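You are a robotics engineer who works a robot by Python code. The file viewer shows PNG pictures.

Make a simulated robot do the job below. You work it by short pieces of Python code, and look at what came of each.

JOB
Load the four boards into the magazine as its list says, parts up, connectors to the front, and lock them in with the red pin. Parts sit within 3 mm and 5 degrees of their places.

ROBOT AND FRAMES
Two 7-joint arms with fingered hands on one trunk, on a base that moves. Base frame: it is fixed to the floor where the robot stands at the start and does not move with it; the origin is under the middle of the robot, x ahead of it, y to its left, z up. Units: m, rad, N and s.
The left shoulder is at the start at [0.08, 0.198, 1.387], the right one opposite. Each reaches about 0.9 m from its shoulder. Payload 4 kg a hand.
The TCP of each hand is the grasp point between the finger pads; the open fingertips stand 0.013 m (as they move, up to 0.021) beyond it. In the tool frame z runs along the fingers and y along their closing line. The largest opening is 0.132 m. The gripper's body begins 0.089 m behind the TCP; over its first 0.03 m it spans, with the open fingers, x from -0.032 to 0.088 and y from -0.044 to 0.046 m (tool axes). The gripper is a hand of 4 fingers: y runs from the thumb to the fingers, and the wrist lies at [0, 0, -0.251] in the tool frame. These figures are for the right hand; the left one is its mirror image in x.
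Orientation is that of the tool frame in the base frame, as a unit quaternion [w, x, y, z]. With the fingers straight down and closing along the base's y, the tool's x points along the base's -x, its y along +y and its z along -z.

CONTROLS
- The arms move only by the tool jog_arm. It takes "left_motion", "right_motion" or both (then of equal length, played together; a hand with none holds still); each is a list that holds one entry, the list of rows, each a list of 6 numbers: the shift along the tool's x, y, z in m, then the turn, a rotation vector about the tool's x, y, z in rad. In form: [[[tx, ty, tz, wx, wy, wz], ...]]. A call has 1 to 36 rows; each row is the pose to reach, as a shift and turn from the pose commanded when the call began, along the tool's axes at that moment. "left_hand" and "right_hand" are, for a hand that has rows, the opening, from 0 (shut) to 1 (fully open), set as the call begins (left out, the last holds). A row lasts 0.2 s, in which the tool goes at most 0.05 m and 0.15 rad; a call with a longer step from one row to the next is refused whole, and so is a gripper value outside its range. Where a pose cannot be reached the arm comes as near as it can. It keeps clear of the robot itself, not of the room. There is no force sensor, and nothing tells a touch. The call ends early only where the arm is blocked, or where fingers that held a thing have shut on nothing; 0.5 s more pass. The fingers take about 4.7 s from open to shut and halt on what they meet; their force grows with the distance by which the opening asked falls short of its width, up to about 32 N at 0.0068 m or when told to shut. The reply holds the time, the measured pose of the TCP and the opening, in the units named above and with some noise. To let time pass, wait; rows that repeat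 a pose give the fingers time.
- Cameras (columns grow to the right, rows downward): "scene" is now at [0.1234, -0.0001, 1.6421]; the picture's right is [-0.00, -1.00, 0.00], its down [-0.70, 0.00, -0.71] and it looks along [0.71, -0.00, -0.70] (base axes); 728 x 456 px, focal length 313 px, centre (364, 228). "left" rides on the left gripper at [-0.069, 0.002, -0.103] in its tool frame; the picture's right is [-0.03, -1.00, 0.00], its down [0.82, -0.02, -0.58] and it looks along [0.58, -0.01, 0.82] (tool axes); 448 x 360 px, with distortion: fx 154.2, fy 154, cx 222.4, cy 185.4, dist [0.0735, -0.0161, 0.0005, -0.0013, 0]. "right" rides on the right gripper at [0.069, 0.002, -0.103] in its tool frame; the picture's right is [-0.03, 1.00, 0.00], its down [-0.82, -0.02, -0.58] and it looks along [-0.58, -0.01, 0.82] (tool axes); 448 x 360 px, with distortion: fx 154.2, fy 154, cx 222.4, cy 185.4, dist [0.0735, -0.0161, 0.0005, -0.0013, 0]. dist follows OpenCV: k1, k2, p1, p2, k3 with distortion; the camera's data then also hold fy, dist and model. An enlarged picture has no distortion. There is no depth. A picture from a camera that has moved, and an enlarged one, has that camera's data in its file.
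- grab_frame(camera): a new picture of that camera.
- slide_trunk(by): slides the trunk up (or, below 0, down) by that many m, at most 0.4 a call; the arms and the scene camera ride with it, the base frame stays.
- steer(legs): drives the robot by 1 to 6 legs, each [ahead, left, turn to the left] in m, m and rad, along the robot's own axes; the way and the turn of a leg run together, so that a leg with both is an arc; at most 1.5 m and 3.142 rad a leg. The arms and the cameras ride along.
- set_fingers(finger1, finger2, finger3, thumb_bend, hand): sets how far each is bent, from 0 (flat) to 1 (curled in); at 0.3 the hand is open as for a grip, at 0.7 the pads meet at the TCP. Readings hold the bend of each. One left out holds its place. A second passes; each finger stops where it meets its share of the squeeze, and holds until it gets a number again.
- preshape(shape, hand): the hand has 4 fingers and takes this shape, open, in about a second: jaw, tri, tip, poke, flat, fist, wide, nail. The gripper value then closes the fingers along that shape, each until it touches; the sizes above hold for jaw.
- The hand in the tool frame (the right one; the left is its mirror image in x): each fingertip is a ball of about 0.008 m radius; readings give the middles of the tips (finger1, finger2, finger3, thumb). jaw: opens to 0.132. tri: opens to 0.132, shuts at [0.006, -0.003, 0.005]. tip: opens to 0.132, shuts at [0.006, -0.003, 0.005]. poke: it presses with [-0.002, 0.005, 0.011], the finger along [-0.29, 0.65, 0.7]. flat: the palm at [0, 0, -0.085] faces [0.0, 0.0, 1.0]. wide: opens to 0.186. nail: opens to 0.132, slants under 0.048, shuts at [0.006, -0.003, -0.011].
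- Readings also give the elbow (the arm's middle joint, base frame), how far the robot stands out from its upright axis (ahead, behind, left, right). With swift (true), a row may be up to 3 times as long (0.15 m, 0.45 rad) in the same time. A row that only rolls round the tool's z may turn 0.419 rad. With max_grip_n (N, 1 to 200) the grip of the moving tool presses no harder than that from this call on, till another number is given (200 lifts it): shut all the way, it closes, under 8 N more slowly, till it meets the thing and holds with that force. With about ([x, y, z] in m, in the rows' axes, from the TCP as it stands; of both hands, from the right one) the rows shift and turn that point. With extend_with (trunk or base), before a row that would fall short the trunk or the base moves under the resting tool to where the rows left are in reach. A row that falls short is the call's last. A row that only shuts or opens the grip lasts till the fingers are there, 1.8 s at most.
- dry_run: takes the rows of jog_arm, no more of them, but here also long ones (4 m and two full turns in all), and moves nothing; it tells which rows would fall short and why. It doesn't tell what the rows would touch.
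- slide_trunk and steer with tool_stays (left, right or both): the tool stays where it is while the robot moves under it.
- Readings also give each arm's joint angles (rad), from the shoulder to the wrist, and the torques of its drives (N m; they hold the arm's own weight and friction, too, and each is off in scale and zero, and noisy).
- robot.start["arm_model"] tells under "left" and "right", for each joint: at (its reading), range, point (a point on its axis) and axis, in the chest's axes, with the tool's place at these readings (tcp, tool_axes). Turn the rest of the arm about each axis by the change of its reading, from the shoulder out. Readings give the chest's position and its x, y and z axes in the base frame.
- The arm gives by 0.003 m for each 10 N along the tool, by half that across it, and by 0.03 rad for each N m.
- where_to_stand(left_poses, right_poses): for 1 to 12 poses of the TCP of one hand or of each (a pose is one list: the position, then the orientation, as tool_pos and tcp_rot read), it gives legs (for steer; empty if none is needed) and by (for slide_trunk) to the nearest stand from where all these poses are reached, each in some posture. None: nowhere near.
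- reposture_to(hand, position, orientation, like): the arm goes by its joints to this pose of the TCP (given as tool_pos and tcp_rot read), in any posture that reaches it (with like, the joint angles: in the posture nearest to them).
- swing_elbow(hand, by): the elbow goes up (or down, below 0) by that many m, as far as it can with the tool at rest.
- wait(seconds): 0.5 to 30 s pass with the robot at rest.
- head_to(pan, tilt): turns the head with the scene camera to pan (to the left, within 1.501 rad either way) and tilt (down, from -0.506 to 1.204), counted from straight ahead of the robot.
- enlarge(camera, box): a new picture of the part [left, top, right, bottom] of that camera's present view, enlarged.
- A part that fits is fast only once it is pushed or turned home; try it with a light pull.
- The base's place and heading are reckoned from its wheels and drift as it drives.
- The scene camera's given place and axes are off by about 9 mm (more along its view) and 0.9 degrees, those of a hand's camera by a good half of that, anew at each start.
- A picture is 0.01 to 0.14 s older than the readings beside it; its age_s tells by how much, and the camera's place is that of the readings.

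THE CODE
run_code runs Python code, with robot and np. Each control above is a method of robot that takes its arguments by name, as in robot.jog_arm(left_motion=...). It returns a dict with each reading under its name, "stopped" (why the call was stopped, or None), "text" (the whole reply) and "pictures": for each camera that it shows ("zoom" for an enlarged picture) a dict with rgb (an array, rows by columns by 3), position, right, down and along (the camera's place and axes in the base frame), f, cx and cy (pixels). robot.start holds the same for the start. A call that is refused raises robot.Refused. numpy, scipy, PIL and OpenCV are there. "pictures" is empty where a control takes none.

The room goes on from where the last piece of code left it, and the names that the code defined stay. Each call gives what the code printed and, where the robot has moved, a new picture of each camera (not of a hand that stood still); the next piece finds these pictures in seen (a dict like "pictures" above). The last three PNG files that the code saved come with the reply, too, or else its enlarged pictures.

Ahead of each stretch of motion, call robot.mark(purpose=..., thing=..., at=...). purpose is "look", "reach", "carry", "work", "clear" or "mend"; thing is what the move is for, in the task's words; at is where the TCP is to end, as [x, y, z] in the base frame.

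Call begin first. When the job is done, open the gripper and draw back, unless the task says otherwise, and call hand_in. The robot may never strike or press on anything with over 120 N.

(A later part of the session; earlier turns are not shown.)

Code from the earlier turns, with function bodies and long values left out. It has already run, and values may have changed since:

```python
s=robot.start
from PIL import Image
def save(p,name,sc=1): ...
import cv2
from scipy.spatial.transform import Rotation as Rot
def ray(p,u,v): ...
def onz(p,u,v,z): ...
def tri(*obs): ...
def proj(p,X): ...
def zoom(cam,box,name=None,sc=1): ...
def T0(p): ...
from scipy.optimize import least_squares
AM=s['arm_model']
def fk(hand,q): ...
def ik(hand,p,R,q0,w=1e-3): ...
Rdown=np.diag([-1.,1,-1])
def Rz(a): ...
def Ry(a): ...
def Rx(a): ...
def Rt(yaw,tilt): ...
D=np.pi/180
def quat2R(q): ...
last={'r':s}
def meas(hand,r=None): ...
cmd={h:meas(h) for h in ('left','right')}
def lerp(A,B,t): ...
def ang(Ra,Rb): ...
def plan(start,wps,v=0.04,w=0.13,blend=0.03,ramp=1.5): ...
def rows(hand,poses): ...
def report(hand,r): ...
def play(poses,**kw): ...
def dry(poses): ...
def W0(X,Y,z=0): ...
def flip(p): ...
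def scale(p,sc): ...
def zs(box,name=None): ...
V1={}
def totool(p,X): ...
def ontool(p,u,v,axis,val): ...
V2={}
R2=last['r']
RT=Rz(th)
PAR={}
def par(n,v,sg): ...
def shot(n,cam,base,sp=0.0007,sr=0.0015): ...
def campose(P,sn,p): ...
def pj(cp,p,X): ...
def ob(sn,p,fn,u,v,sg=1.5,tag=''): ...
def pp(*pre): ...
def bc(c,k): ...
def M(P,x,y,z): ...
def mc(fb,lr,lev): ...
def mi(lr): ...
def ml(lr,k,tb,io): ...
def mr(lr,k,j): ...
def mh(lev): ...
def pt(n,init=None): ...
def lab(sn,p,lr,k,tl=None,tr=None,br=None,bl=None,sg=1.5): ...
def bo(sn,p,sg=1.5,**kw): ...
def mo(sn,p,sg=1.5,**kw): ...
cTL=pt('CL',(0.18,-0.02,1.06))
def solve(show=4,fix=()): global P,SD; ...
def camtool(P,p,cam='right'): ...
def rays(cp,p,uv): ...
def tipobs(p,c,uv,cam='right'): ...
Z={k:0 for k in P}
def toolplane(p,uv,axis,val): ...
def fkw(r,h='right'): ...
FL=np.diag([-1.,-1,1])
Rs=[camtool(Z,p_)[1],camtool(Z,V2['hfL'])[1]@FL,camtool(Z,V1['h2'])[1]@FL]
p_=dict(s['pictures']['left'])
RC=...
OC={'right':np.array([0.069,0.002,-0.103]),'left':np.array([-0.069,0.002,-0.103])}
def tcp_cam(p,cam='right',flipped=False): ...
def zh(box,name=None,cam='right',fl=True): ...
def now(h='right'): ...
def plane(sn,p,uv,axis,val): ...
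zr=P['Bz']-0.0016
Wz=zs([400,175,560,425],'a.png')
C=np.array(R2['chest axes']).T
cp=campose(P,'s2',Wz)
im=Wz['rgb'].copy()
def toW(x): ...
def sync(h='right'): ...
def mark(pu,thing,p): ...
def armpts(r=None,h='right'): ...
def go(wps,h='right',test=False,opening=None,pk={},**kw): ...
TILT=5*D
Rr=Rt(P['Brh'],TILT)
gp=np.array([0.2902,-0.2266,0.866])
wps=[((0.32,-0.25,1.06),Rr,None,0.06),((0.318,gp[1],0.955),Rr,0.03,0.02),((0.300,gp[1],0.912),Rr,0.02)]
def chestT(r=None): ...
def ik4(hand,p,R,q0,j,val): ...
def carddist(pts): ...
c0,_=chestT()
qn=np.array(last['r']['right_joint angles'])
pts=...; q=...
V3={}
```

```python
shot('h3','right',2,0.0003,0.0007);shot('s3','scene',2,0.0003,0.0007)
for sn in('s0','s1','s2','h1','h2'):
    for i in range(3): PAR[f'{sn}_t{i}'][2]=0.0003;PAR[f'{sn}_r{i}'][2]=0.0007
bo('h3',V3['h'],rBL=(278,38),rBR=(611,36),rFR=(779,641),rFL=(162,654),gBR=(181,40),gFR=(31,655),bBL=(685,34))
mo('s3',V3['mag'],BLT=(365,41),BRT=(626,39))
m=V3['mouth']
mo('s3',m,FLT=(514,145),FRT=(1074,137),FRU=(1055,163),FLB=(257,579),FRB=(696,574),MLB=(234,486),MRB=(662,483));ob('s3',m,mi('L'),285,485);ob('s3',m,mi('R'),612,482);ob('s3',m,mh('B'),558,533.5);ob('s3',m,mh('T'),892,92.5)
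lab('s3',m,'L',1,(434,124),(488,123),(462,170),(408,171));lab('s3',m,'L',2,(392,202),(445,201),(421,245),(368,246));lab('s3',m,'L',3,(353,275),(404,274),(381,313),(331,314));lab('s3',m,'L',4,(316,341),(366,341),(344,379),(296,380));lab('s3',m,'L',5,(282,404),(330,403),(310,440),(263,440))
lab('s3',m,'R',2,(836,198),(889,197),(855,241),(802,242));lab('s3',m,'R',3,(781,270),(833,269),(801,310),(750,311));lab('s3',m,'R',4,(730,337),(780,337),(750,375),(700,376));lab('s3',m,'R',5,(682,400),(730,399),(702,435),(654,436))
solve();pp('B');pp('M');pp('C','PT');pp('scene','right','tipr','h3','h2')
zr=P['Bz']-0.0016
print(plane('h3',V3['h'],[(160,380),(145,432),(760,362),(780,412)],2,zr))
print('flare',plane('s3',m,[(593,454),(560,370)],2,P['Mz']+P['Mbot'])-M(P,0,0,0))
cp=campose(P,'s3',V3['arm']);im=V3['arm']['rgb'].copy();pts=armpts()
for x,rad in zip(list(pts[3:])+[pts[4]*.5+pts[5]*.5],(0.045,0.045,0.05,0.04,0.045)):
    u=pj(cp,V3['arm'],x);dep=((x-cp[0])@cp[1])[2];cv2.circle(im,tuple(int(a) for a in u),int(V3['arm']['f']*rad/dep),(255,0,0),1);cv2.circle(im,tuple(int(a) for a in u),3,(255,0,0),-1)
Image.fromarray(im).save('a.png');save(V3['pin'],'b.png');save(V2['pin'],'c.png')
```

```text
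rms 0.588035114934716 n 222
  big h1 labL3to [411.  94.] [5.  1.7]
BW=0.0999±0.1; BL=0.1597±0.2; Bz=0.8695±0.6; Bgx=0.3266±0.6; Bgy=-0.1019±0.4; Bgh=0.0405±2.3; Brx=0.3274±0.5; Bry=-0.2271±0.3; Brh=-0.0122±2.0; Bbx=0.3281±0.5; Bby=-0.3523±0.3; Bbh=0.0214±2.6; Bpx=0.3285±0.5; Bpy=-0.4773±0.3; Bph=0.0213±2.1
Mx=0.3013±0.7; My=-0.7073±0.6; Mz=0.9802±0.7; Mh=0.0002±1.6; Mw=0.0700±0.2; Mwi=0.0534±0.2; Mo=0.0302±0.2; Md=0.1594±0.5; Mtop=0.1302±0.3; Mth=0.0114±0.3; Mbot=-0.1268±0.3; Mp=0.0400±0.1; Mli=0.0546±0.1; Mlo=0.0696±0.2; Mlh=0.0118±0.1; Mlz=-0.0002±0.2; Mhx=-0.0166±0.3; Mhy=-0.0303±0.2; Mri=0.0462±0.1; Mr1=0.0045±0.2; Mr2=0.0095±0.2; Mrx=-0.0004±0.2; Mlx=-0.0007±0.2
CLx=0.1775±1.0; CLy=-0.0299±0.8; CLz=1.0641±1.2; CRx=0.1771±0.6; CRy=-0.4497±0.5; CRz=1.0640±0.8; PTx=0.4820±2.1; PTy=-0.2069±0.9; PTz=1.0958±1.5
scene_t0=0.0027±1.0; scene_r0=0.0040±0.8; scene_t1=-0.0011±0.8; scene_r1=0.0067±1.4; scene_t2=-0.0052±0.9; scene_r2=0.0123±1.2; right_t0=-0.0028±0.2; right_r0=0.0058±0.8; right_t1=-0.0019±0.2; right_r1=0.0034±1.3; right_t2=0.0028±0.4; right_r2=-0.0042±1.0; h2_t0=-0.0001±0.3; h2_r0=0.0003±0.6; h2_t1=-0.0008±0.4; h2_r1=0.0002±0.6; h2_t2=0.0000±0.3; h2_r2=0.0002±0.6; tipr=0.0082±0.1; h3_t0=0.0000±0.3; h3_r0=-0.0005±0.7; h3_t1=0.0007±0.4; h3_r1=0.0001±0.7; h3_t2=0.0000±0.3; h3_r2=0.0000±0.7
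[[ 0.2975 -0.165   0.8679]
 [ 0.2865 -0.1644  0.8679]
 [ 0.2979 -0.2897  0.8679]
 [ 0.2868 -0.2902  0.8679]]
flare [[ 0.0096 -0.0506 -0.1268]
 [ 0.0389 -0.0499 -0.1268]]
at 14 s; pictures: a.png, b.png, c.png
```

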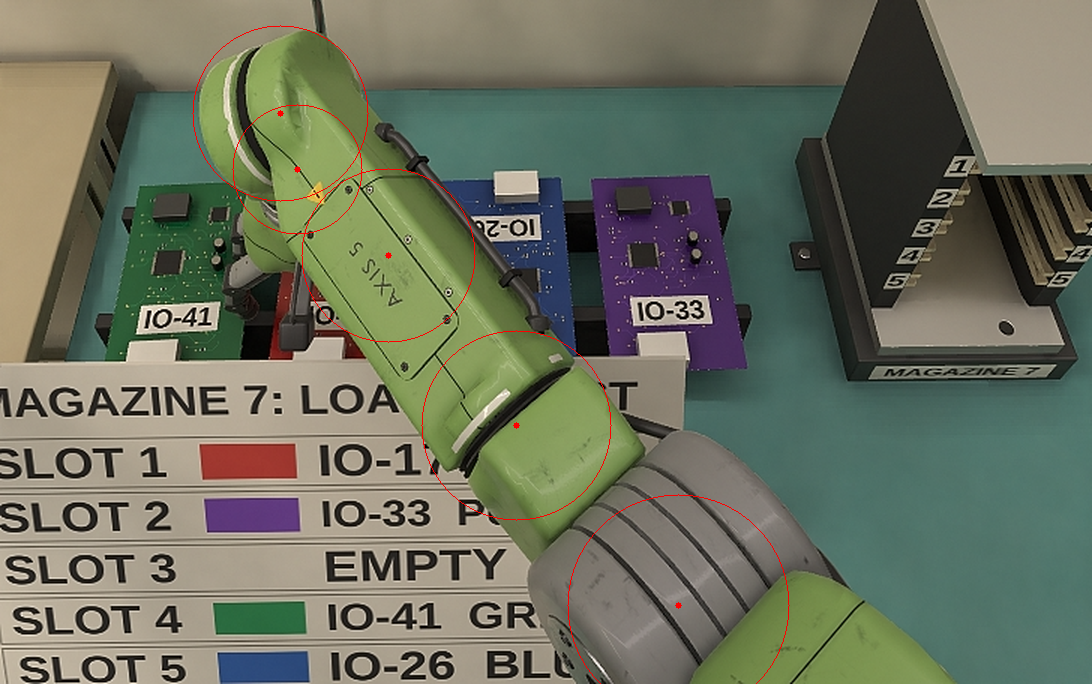

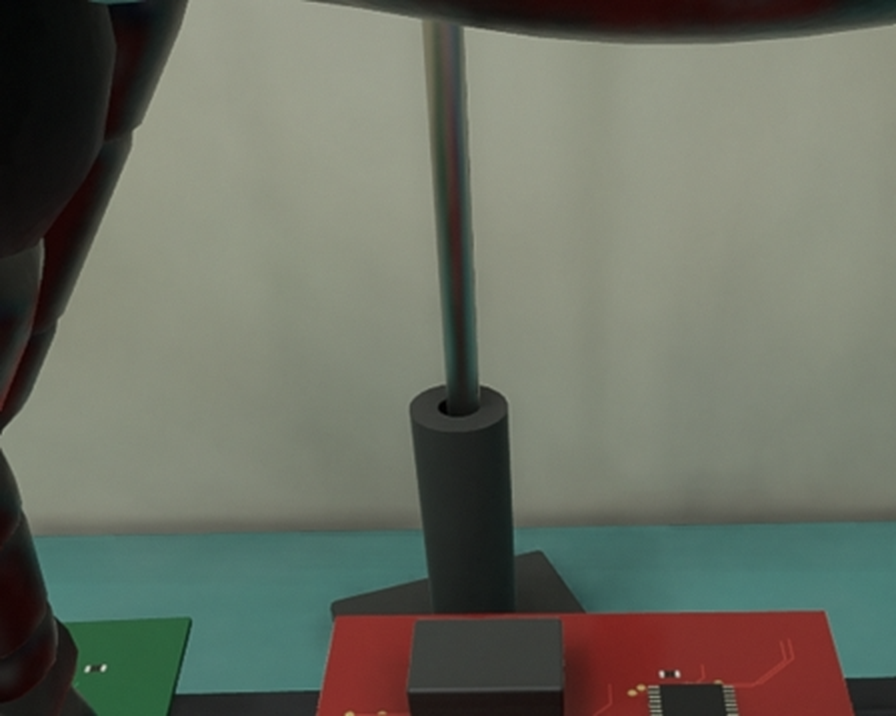

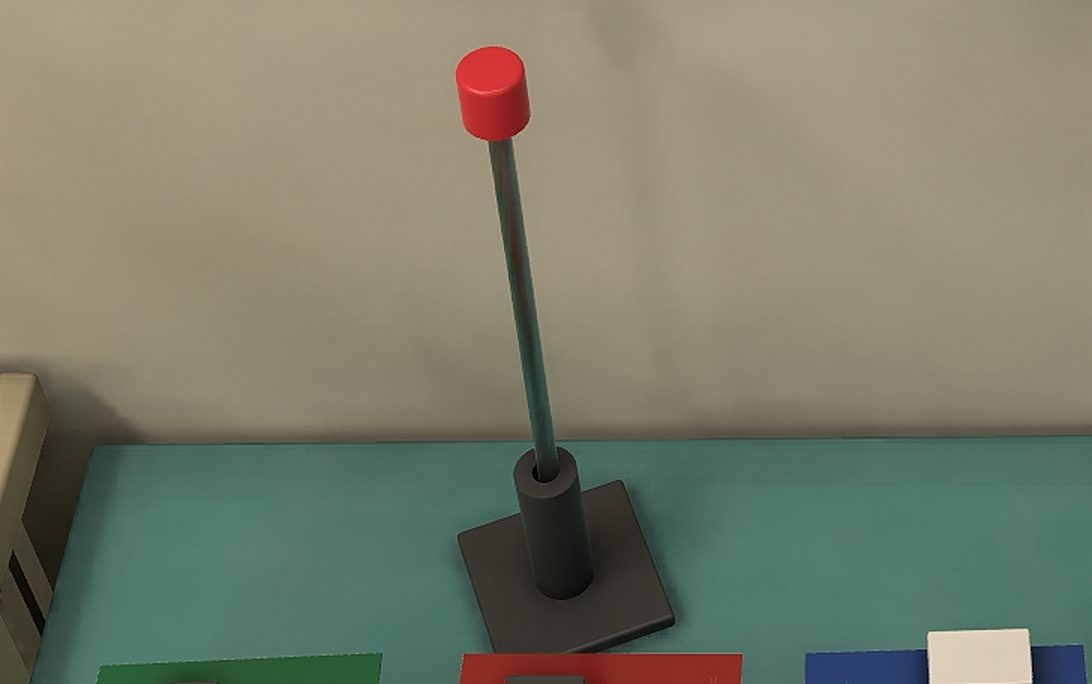

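```python
Rr=Rt(P['Brh'],TILT);gp=np.array([0.2920,-0.2267,0.8665])
mark('reach','red board',gp)
r=robot.swing_elbow(hand='right',by=0.065);last['r']=r;print(r['stopped'],r['right_joint angles'],r['right_elbow'],now(),carddist(armpts()))
go([((gp[0],gp[1],0.888),Rr,0.018)],pk=dict(ramp=1))
cd=carddist(armpts());print(cd)
e=now()[0]-gp
if cd.min()>0.08 and abs(e[0])<0.0025 and abs(e[1])<0.0025:
    go([(gp,Rr,0.012)],pk=dict(ramp=1));print(carddist(armpts()))
    V4={'h':zh([85,60,355,276],'a.png')}
    zs([260,300,381,376],'b.png')
```

```text
None [-0.667, 0.291, 0.501, 0.876, 2.45, 1.951, 1.611] [0.8369, -0.4125, 1.1681] (array([ 0.2997, -0.2247,  0.913 ]), array([[-0.9963,  0.0087,  0.0859],
       [ 0.0085,  1.    , -0.0023],
       [-0.0859, -0.0016, -0.9963]])) [0.102 0.087 0.108]
3 rows t 16.2 stopped None pos [ 0.2913 -0.2284  0.8868] err mm [-0.7 -1.7 -1.2] rot err deg [-0.12  0.08  0.26] gap 0.106 
  read [ 0.2915 -0.2268  0.8871] q [-0.668, 0.286, 0.45, 0.874, 2.491, 1.871, 1.655] tq [0.32, 14.17, 12.81, 6.77, -0.05, 0.01, 0.22] elbow [ 0.0324 -0.4211  1.1656] chest z 1.4233 
  tips [[0.0177, 0.0621, 0.005], [-0.0177, 0.0614, 0.0052], [-0.018, -0.0623, 0.0046], [0.0176, -0.0625, 0.0052]]
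[0.096 0.069 0.098]
at 16 s; pictures: scene, right
```

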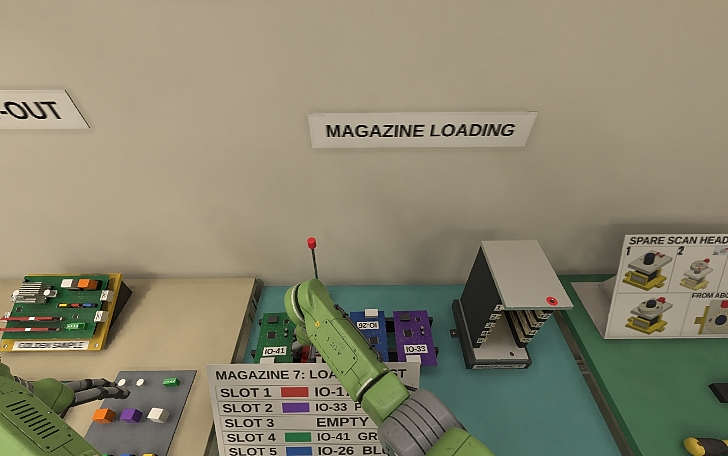

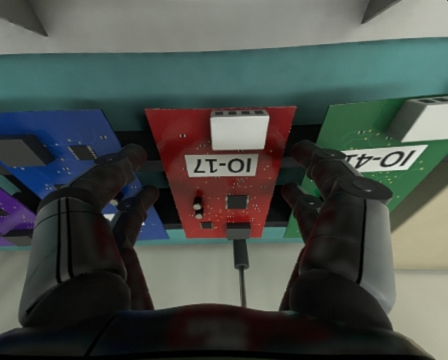

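```python
print(r['text'])
p=zh([0,0,448,360],'a.png',cam='left')
print(pj(campose(P,'l2',p),p,np.array([[0.178,-0.3,1.064],[0.178,-0.03,1.064]])))
zs([0,330,200,456],'b.png')
```

```text
t: 15.2
left_tool_pos: [0.6211, 0.1322, 1.0458]
left_tcp_rot: [0.0, 0.716, -0.698, 0.004]
left_finger_gap: 0.132
left_shape: jaw
left_bend: [0.3, 0.3, 0.3, 0.3]
left_fingertips: [[-0.0171, 0.0738, 0.0053], [0.0173, 0.074, 0.005], [0.0186, -0.0737, 0.0046], [-0.0184, -0.0744, 0.0051]]
left_joint angles: [1.019, -0.525, 1.401, 1.141, 1.984, 2.716, -2.599]
left_joint torques: [-0.65, 9.93, 11.09, 8.39, -0.1, 0.07, -0.06]
left_elbow: [0.5872, -0.1573, 1.1983]
right_tool_pos: [0.992, -0.1224, 0.9127]
right_tcp_rot: [0.042, -0.213, 0.976, 0.008]
right_finger_gap: 0.106
right_shape: jaw
right_bend: [0.37, 0.37, 0.37, 0.39]
right_fingertips: [[0.0177, 0.0621, 0.005], [-0.0177, 0.0614, 0.0052], [-0.018, -0.0623, 0.0046], [0.0176, -0.0625, 0.0052]]
right_joint angles: [-0.667, 0.291, 0.501, 0.876, 2.45, 1.951, 1.611]
right_joint torques: [0.58, 14.69, 12.9, 6.64, -0.06, 0.04, 0.16]
right_elbow: [0.8369, -0.4125, 1.1681]
trunk travel left (down, up): [-0.834, 0.006]
robot x, y, heading: [0.5953, -0.4351, 0.441]
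stands out: [0.527, 0.275, 0.596, 0.291]
chest position: [0.5936, -0.4358, 1.4233]
chest axes: [[0.9027, 0.4303, -0.0017], [-0.4303, 0.9027, -0.0015], [0.0008, 0.0021, 1.0]]
head pan, tilt: [0.0, 0.777]
[[189.9036  23.6687]
 [164.1389 131.0168]]
at 16 s; pictures: a.png, b.png
```

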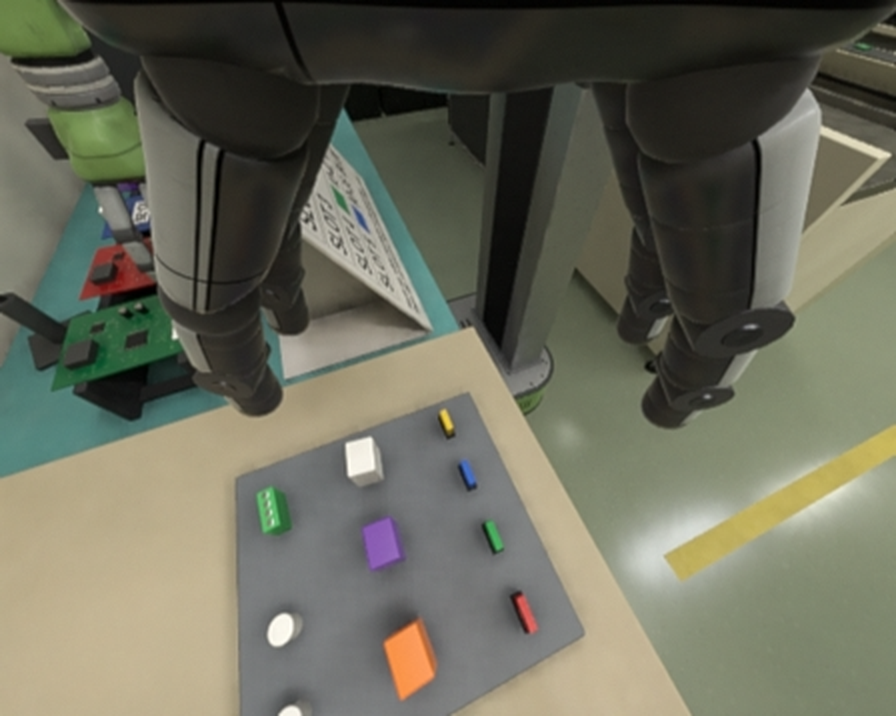

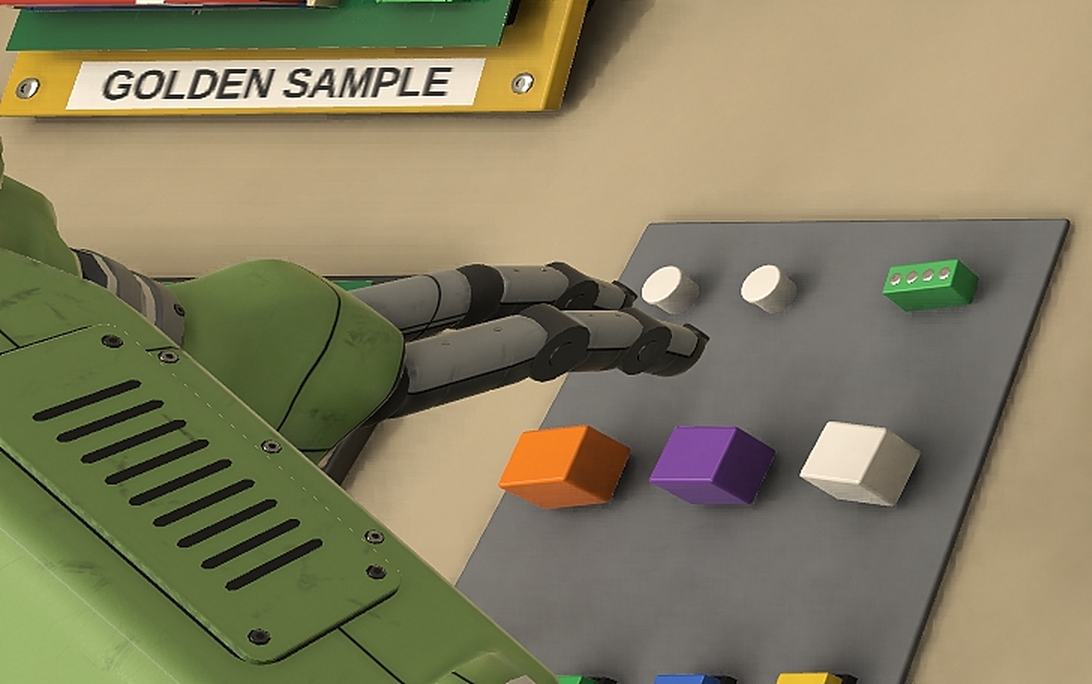

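```python
c0,Rc=chestT();qn=np.array(last['r']['right_joint angles'])
for t in(5,3,1.5,0):
  for j4 in(0.87,0.75):
    q,e=ik4('right',gp+[0,0,0.0015]-c0,Rt(P['Brh'],t*D),qn,3,j4);pts=fk('right',q)[2]+c0;print(t,q.round(2),round(e,4),carddist(pts))
```

```text
5 [-0.67  0.33  0.35  0.87  2.52  1.8   1.7 ] 0.0 [0.09  0.056 0.097]
5 [-0.67  0.29  0.49  0.75  2.54  1.76  1.72] 0.0 [0.094 0.059 0.097]
3 [-0.66  0.38  0.3   0.87  2.53  1.83  1.67] 0.0 [0.086 0.057 0.104]
3 [-0.66  0.33  0.44  0.75  2.55  1.79  1.69] 0.0 [0.09  0.061 0.104]
1.5 [-0.65  0.42  0.26  0.87  2.54  1.85  1.65] 0.0 [0.083 0.058 0.109]
1.5 [-0.65  0.37  0.4   0.75  2.56  1.81  1.67] 0.0 [0.087 0.062 0.109]
0 [-0.65  0.46  0.21  0.87  2.55  1.87  1.63] 0.0 [0.08  0.059 0.114]
0 [-0.65  0.41  0.35  0.75  2.57  1.83  1.65] 0.0 [0.085 0.063 0.114]
at 16 s; pictures: none, as the robot has not moved
```

```python
def go(wps,h='right',test=False,opening=None,pk={},gain=0.4,**kw):
    ps=plan(cmd[h],[toW(x) for x in wps],**pk)
    if test:
        r=robot.dry_run(**{h+'_motion':rows(h,ps)});print(len(ps),'rows:',r['text'].split(h+' fingertips')[0][:700]);return 'every row is in reach' in r['text']
    if opening is not None: kw[h+'_hand']=opening
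    r=robot.jog_arm(**{h+'_motion':rows(h,ps)},**kw);last['r']=r
    p,R=now(h);e=p-wps[-1][0]
    cmd[h]=lerp(ps[-1],toW((p,R)),1 if r['stopped'] else gain)
    print(len(ps),'rows t',r['t'],'stopped',r['stopped'],'pos',p,'err mm',(e*1000).round(1),'rot err deg',(Rot.from_matrix(R@wps[-1][1].T).as_rotvec()/D).round(2),'gap',r[h+'_finger_gap'],'\n  read',T0(meas(h)[0]),'q',r[h+'_joint angles'],'tq',r[h+'_joint torques'],'elbow',T0(np.array(r[h+'_elbow'])),'chest z',r['chest position'][2],'\n  tips',r[h+'_fingertips'])
    if r['stopped']: print(r['text'][:500])
    return r
def grip(op,h='right',n=1,**kw):
    r=robot.jog_arm(**{h+'_motion':[[[0.]*6]*n],h+'_hand':op},**kw);last['r']=r
    print('grip t',r['t'],r['stopped'],'gap',r[h+'_finger_gap'],r[h+'_fingertips'],now(h)[0]);return r
CARD0=zs([200,350,321,426])
def cardshift():
    p=zs([200,350,321,426]);g=lambda x:cv2.cvtColor(x['rgb'][:,:700],cv2.COLOR_RGB2GRAY).astype(np.float32)
    print('card shift px',cv2.phaseCorrelate(g(CARD0),g(p)))
sync()
Rr=Rt(P['Brh'],3*D);gp=np.array([0.2920,-0.2267,0.868])
go([((gp[0],gp[1],0.882),Rr,0.012),(gp,Rr,0.010)],pk=dict(ramp=1,blend=0.004));print(carddist(armpts()));cardshift()
V4={'h':zh([85,60,355,276],'a.png')}
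p=zs([200,300,400,426],'b.png');print(pj(campose(P,'s2',p),p,cTL(P)))
```

```text
3 rows t 17.2 stopped None pos [ 0.2938 -0.2279  0.8685] err mm [ 1.8 -1.2  0.5] rot err deg [ 0.15 -0.3  -0.34] gap 0.106 
  read [ 0.2936 -0.2256  0.8675] q [-0.658, 0.351, 0.379, 0.812, 2.545, 1.805, 1.689] tq [0.98, 14.88, 12.57, 6.74, 0.0, -0.01, 0.23] elbow [ 0.0378 -0.4163  1.1664] chest z 1.4233 
  tips [[0.0177, 0.0621, 0.005], [-0.0177, 0.0614, 0.0052], [-0.018, -0.0623, 0.0046], [0.0176, -0.0625, 0.0052]]
[0.088 0.059 0.104]
card shift px ((0.4587433638081393, -0.42468010485464447), 1.082129471861286)
[ 34.8704 352.8567]
at 17 s; pictures: scene, right, a.png, b.png
```

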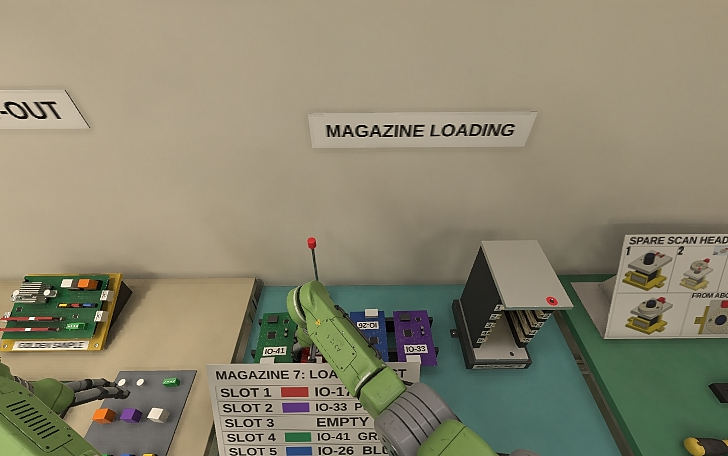

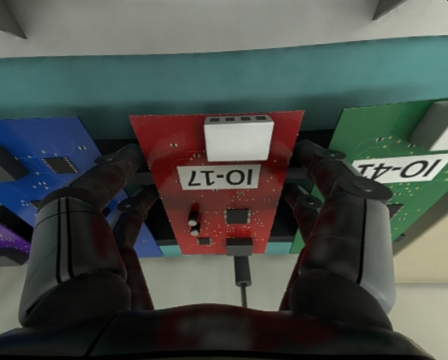

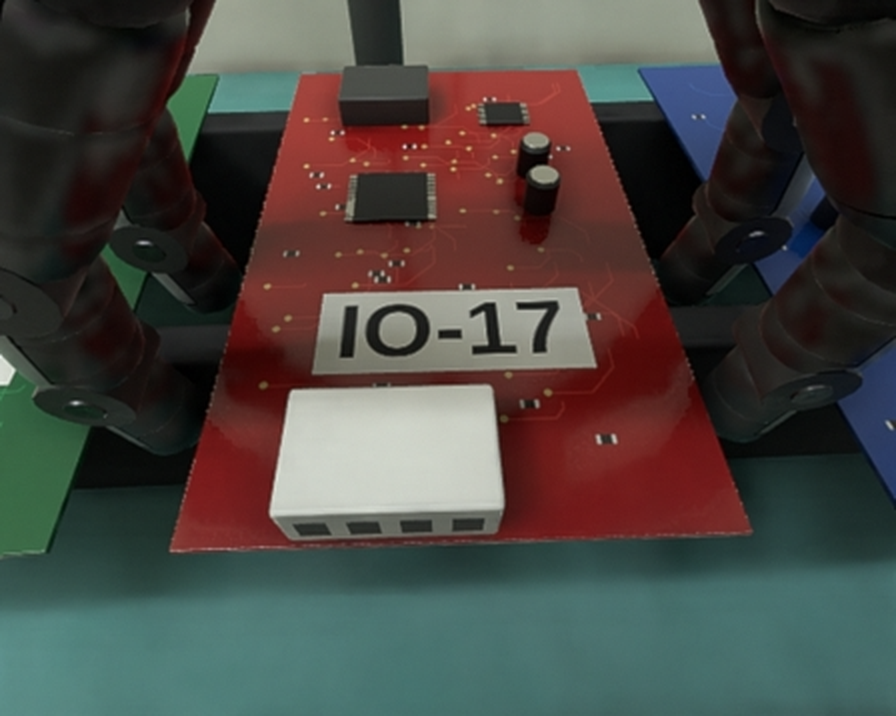

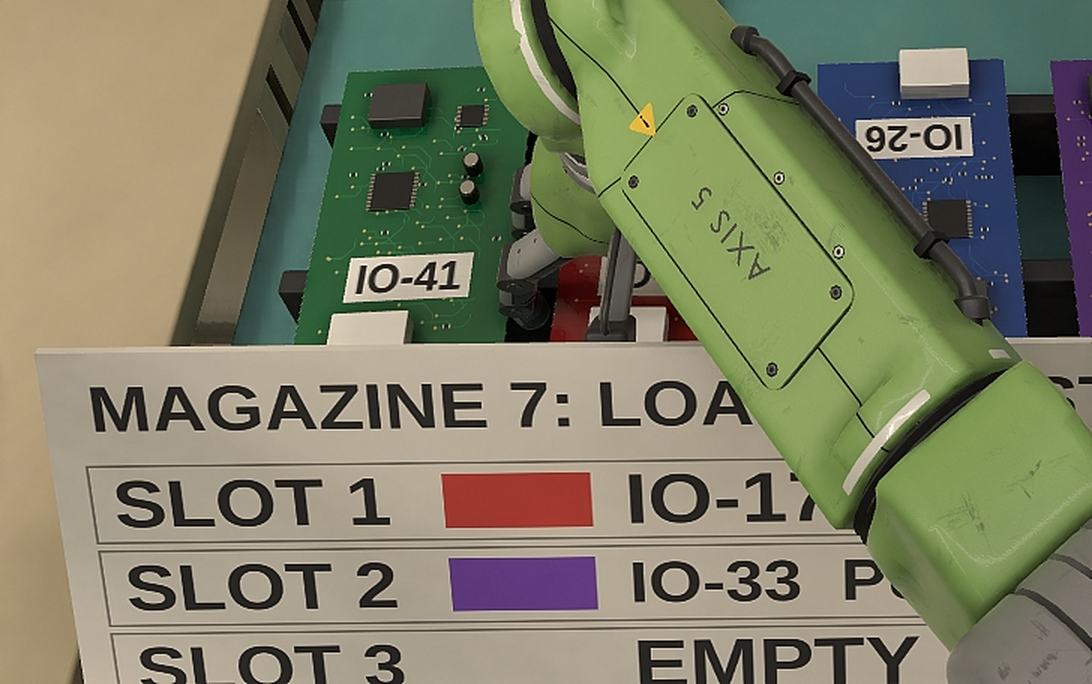

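```python
CORN=dict(BL=(0.08,0.05,0),BR=(0.08,-0.05,0),FR=(-0.08,-0.05,0),FL=(-0.08,0.05,0))
def inhand(p,**uv):
    """pose of the board's top face (x toward its leading end) in the tool frame"""
    cp=camtool(P,p);X=np.array([CORN[k] for k in uv]);U=np.array(list(uv.values()),float)
    f=lambda x:(pj(cp,p,X@(Rdown@Rot.from_rotvec(x[3:]).as_matrix()).T+x[:3])-U).ravel()
    r=least_squares(f,[-0.035,0,0,0,0,0]);t=r.x[:3];R=Rdown@Rot.from_rotvec(r.x[3:]).as_matrix()
    tp,tR=T0(p['tcp'][0]),RT.T@p['tcp'][1]
    print('in hand',t,(r.x[3:]/D).round(2),'res',r.fun.round(1),'\n world',tp+tR@t,(Rot.from_matrix(tR@R).as_rotvec()/D).round(2))
    return t,R
H=inhand(V4['h'],BL=(302,72),BR=(578,70),FR=(752,533),FL=(170,550))
grip(0,max_grip_n=20)
V4['h2']=zh([85,60,355,276],'a.png')
```

```text
in hand [-0.0333  0.0003  0.0001] [0.16 3.21 0.23] res [-0.5  0.2  0.  -0.1  0.1  0.3  0.1 -0.4] 
 world [ 0.327  -0.2282  0.8703] [ 0.31 -0.09 -0.81]
grip t 18.7 None gap 0.0788 [[0.0176, 0.0442, 0.004], [-0.0183, 0.0457, 0.004], [-0.0186, -0.048, 0.005], [0.0178, -0.0516, 0.0069]] [ 0.2939 -0.2279  0.8683]
at 19 s; pictures: scene, right, a.png
```

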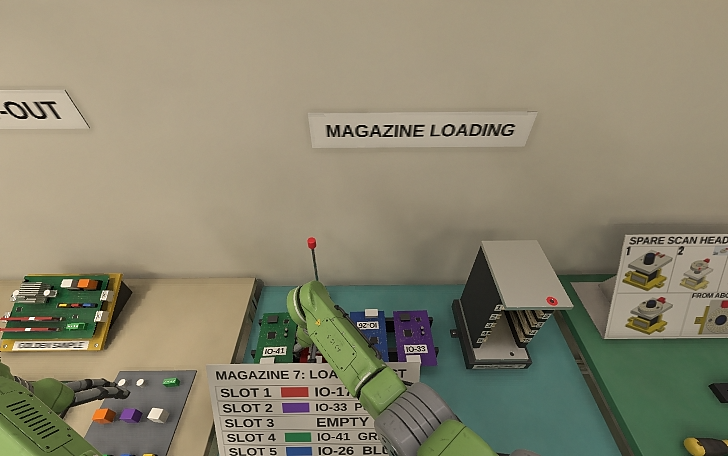

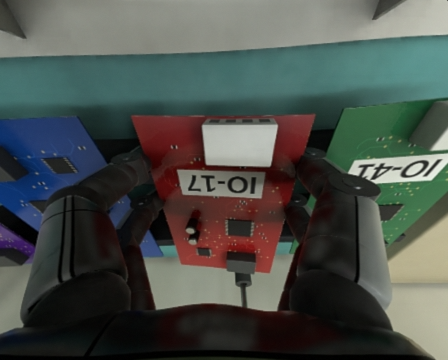

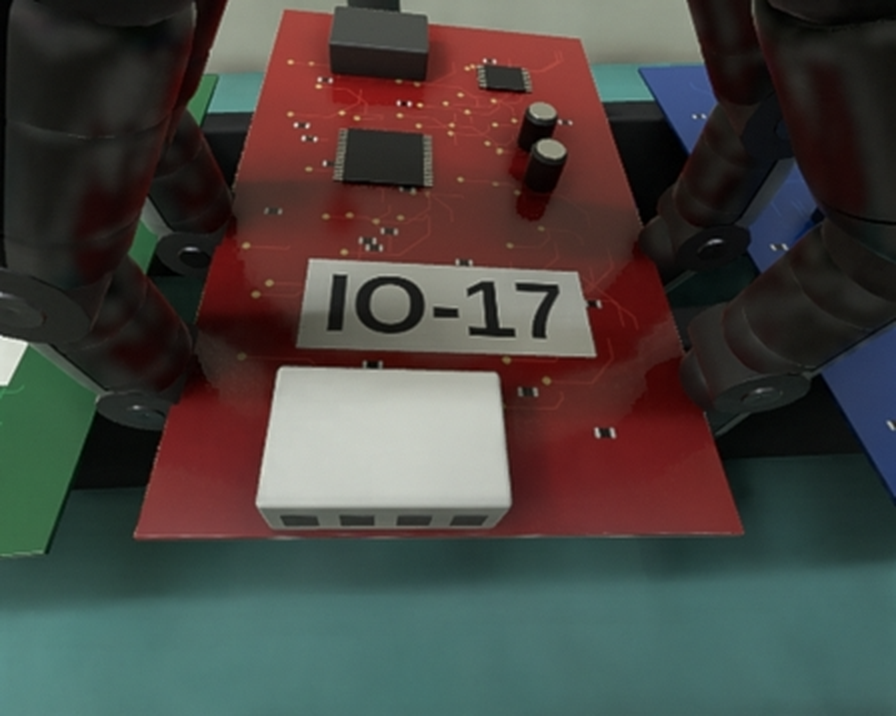

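```python
H=inhand(V4['h2'],BL=(283,10),BR=(581,39),FR=(744,533),FL=(134,536))
print(last['r']['text'][last['r']['text'].find('right_tool'):])
V4['h3']=zh([85,70,355,286],'a.png')
zh([265,125,375,223],'b.png');zh([80,125,190,223],'c.png')
```

```text
in hand [-0.0334  0.0017 -0.0109] [ 6.11 -0.68  0.27] res [ 1.2 -0.2 -0.8 -0.2 -0.  -0.2 -0.2  0.4] 
 world [ 0.3266 -0.2268  0.8812] [ 6.24 -4.04 -0.61]
right_tool_pos: [0.9878, -0.1273, 0.8673]
right_tcp_rot: [0.026, -0.211, 0.977, 0.008]
right_finger_gap: 0.0788
right_shape: jaw
right_bend: [0.48, 0.48, 0.46, 0.44]
right_fingertips: [[0.0176, 0.0442, 0.004], [-0.0183, 0.0457, 0.004], [-0.0186, -0.048, 0.005], [0.0178, -0.0516, 0.0069]]
right_joint angles: [-0.658, 0.351, 0.379, 0.812, 2.545, 1.803, 1.689]
right_joint torques: [0.65, 15.16, 12.79, 6.9, -0.03, 0.07, 0.18]
right_elbow: [0.8374, -0.4088, 1.1664]
right joints allow a turn about the tool's z of: [1.222, -4.712]
trunk travel left (down, up): [-0.833, 0.007]
robot x, y, heading: [0.5954, -0.4351, 0.441]
stands out: [0.529, 0.275, 0.596, 0.291]
chest position: [0.5938, -0.4357, 1.4233]
chest axes: [[0.9027, 0.4303, -0.0017], [-0.4303, 0.9027, -0.0015], [0.0009, 0.0021, 1.0]]
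head pan, tilt: [0.0, 0.777]
at 19 s; pictures: a.png, b.png, c.png
```

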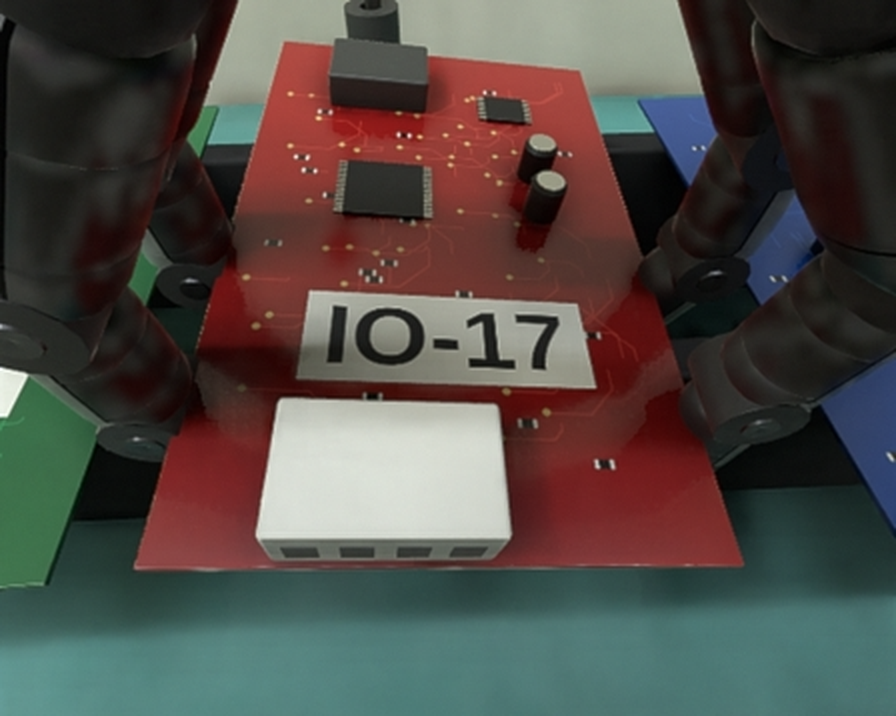

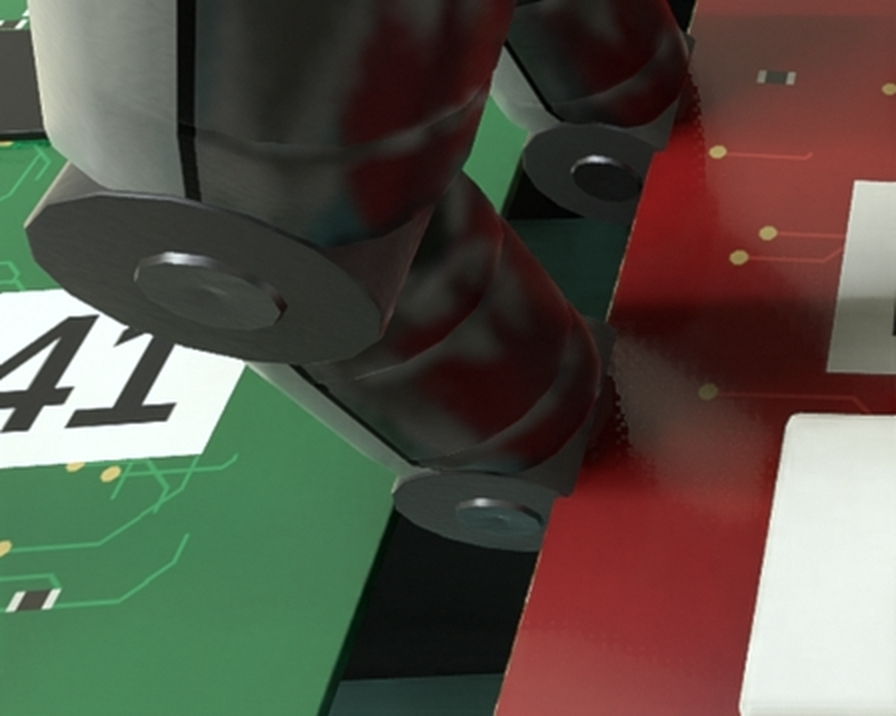

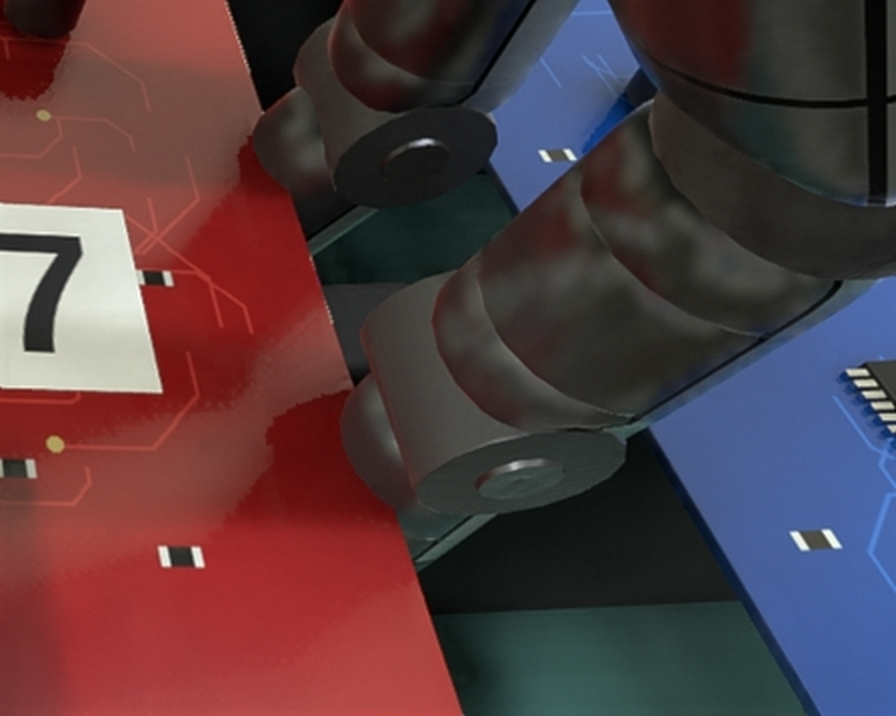

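```python
def boxd(X,lo,hi):
    d=np.maximum(np.array(lo)-X,X-np.array(hi));return np.linalg.norm(np.maximum(d,0),axis=1)+np.minimum(d.max(1),0)
def obst(X):
    mx,my,mz=P['Mx'],P['My'],P['Mz'];o={}
    a=np.array([0.025,0,0.80]);b=np.array([0.178,0,1.064]);u=(b-a)/np.linalg.norm(b-a);n=np.array([u[2],0,-u[0]])
    Y=np.c_[(X-a)@n,X[:,1],(X-a)@u];o['card']=boxd(Y,(-0.002,-0.45,0),(0.005,-0.03,np.linalg.norm(b-a)))
    o['top']=boxd(X,(mx-0.0302,my-0.07,mz+0.1186),(mx+0.16,my+0.07,mz+0.1304))
    o['wallL']=boxd(X,(mx,my+0.0534,0.8),(mx+0.16,my+0.07,mz+0.12));o['wallR']=boxd(X,(mx,my-0.07,0.8),(mx+0.16,my-0.0534,mz+0.12))
    o['foot']=boxd(X,(mx-0.036,my-0.085,0.8),(mx+0.17,my+0.085,mz-0.1268))
    o['rack']=boxd(X,(0.245,-0.54,0.8),(0.41,-0.04,0.884));o['table']=X[:,2]-0.802
    if PIN_IN_STAND: o['pin']=boxd(X,(0.47,-0.218,0.8),(0.494,-0.195,1.097))
    o['wall']=0.58-X[:,0]
    return o
PIN_IN_STAND=True
def handsph(gap,h='right'):
    S=[];y=gap/2+0.008
    for sx in(-0.018,0.018):
        for sy in(-1,1):
            for z,yy,r_ in((0.005,y,0.0085),(-0.007,y,0.0085),(-0.019,y,0.0105),(-0.036,max(y,0.5*y+0.025),0.0105),(-0.052,0.4*y+0.033,0.012),(-0.07,0.2*y+0.033,0.012),(-0.085,0.033,0.013)):S.append((sx,sy*yy,z,r_))
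            for z in(-0.10,-0.115,-0.13):
                for yy in(0.01,0.03):S.append((sx,sy*yy,z,0.017))
    S+=[(0,0,z,0.038) for z in(-0.15,-0.17,-0.19)]+[(0,0,-0.22,0.046),(0,0,-0.251,0.055)]
    sg=1 if h=='right' else -1
    S+=[(sg*0.074,0,-0.108,0.016),(sg*0.05,0,-0.125,0.012)]
    return np.array(S)
def boardsph(H):
    X=[(x,y,0) for x in np.linspace(-0.08,0.08,9) for y in(-0.05,-0.025,0,0.025,0.05)]+[(-0.08,y,0.014) for y in(-0.01,0.03)]+[(0.07,y,0.01) for y in(0.005,0.035)]
    return np.c_[np.array(X)@H[1].T+H[0],np.zeros(len(X))]
def check(wps,gap=0.106,H=None,h='right',skip=(),pk={},arm=True,extra=None):
    ps=plan(cmd[h],[toW(x) for x in wps],**pk);ps=[cmd[h]]+ps;best={}
    c0,Rc=chestT();q=np.array(last['r'][h+'_joint angles'])
    for i in range(len(ps)-1):
        for t in(0.33,0.66,1):
            p,R=lerp(ps[i],ps[i+1],t);p=T0(p);R=RT.T@R
            parts={'hand':handsph(gap,h)}
            if H is not None:parts['board']=boardsph(H)
            if extra is not None:parts['load']=extra
            parts={k:np.c_[S[:,:3]@R.T+p,S[:,3]] for k,S in parts.items()}
            if arm and t==1:
                q,e=ik(h,Rc.T@(p-c0),Rc.T@R,q);a=fk(h,q)[2]@Rc.T+c0
                parts['arm']=np.array([np.r_[a[4]+(a[5]-a[4])*u,0.045] for u in np.linspace(-0.3,1,14)])
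            for k,S in parts.items():
                for n,d in obst(S[:,:3]).items():
                    v=(d-S[:,3]).min()
                    if n not in skip and v<best.get((k,n),(0.03,))[0]:best[(k,n)]=(round(v,4),i+1)
    print('clearances',{f'{k[0]}-{k[1]}':(float(v[0]),v[1]) for k,v in best.items()},'of',len(ps)-1,'q end',q.round(2))
def slotpose(k,H,depth,dy=0,dz=0,pitch=0):
    """TCP pose with the board's leading edge `depth` past the mouth"""
    Rb=Rz(P['Mh'])@Ry(pitch);c=M(P,depth,dy,(3-k)*P['Mp']+0.0008+dz)-Rb@np.array([0.08,0,0])
    R=Rb@H[1].T;return c-R@H[0],R
pre=slotpose(1,H,-0.014);print(pre)
Rm=lerp((np.zeros(3),Rr),(np.zeros(3),pre[1]),0.5)[1]
wps=[((0.298,-0.228,0.915),Rr,0.02,0.02),((0.312,-0.27,0.99),Rr,0.04,0.04),((0.285,-0.44,1.02),Rr,None,0.04),((0.245,-0.54,1.01),Rr,None,0.03),((0.16,-0.56,1.0),Rr,None,0.03),((0.155,-0.66,1.035),Rm,None,0.03),(pre[0],pre[1],0.025)]
check(wps,H=H);go(wps,test=True)
```

```text
(array([ 0.1737, -0.7099,  1.0508]), array([[-0.9999,  0.0039, -0.012 ],
       [ 0.0051,  0.9943, -0.1064],
       [ 0.0115, -0.1064, -0.9943]]))
clearances {'hand-rack': (-0.0282, 1), 'board-rack': (-0.0103, 1), 'arm-card': (0.0173, 1), 'hand-card': (0.0273, 4), 'board-wallL': (0.0144, 20), 'board-wallR': (0.0144, 20), 'board-top': (0.0277, 20)} of 20 q end [ 0.48 -0.75  1.57  1.16  2.03  2.52  0.06]
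20 rows: every row is in reach
at 19 s; pictures: scene
```

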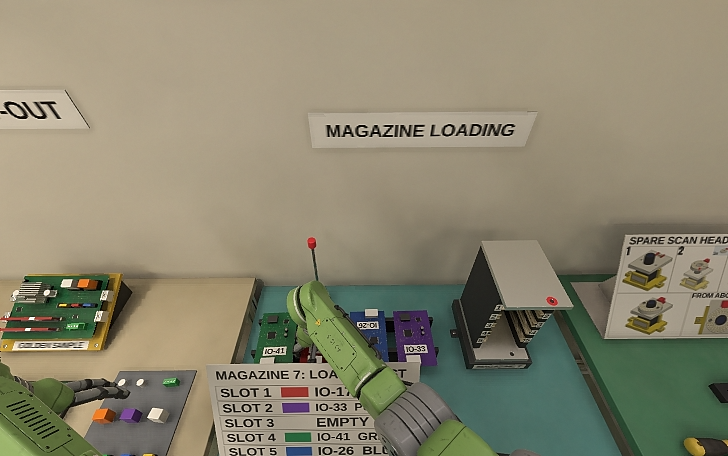

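```python
wps[0]=((0.293,-0.228,0.912),Rr,0.02,0.02)
check(wps,H=H)
mark('carry','red board',slotpose(1,H,0.045)[0])
go(wps)
V5={'h':zh([85,75,355,291],'a.png'),'h2':zh([150,205,300,325],'b.png'),'s':zs([450,270,600,375],'c.png')}
```

```text
clearances {'hand-rack': (-0.0282, 1), 'board-rack': (-0.0103, 1), 'arm-card': (0.0171, 1), 'hand-card': (0.0251, 4), 'board-wallL': (0.0144, 20), 'board-wallR': (0.0144, 20), 'board-top': (0.0277, 20)} of 20 q end [ 0.48 -0.75  1.57  1.16  2.03  2.52  0.06]
20 rows t 22.7 stopped stopped in row 16 (right hand): the arm was blocked (arm near the robot's body); the commanded pose is now the measured one pos [ 0.1924 -0.5533  1.0077] err mm [ 18.7 156.7 -43.1] rot err deg [ 6.37 -4.09 -0.61] gap 0.0784 
  read [ 0.1926 -0.5518  1.0087] q [0.065, -0.705, 1.189, 1.534, 2.122, 2.559, 0.501] tq [0.96, 4.85, 11.63, 6.39, 0.02, 0.07, 0.13] elbow [-0.1124 -0.5326  1.1622] chest z 1.421 
  tips [[0.0186, 0.0441, 0.0031], [-0.0186, 0.0464, 0.0053], [-0.0176, -0.0469, 0.0043], [0.0185, -0.0521, 0.0051]]
t: 22.7
left_tool_pos: [0.6207, 0.1329, 1.0455]
left_tcp_rot: [0.0, 0.716, -0.698, 0.003]
left_finger_gap: 0.132
left_shape: jaw
left_bend: [0.3, 0.3, 0.3, 0.3]
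left_fingertips: [[-0.0171, 0.0738, 0.0053], [0.0173, 0.074, 0.005], [0.0186, -0.0737, 0.0046], [-0.0184, -0.0744, 0.0051]]
left_joint angles: [1.018, -0.525, 1.415, 1.131, 1.977, 2.724, -2.604]
left_joint torques: [-0.75, 10.34, 11.0, 8.12, -0.17, 0.07, -0.05]
left_elbow: [0.5827, -0.1569, 1.1994]
right_tool_pos: [1.0352, -0.4654, 1.008
at 23 s; pictures: scene, right, a.png, b.png, c.png
```

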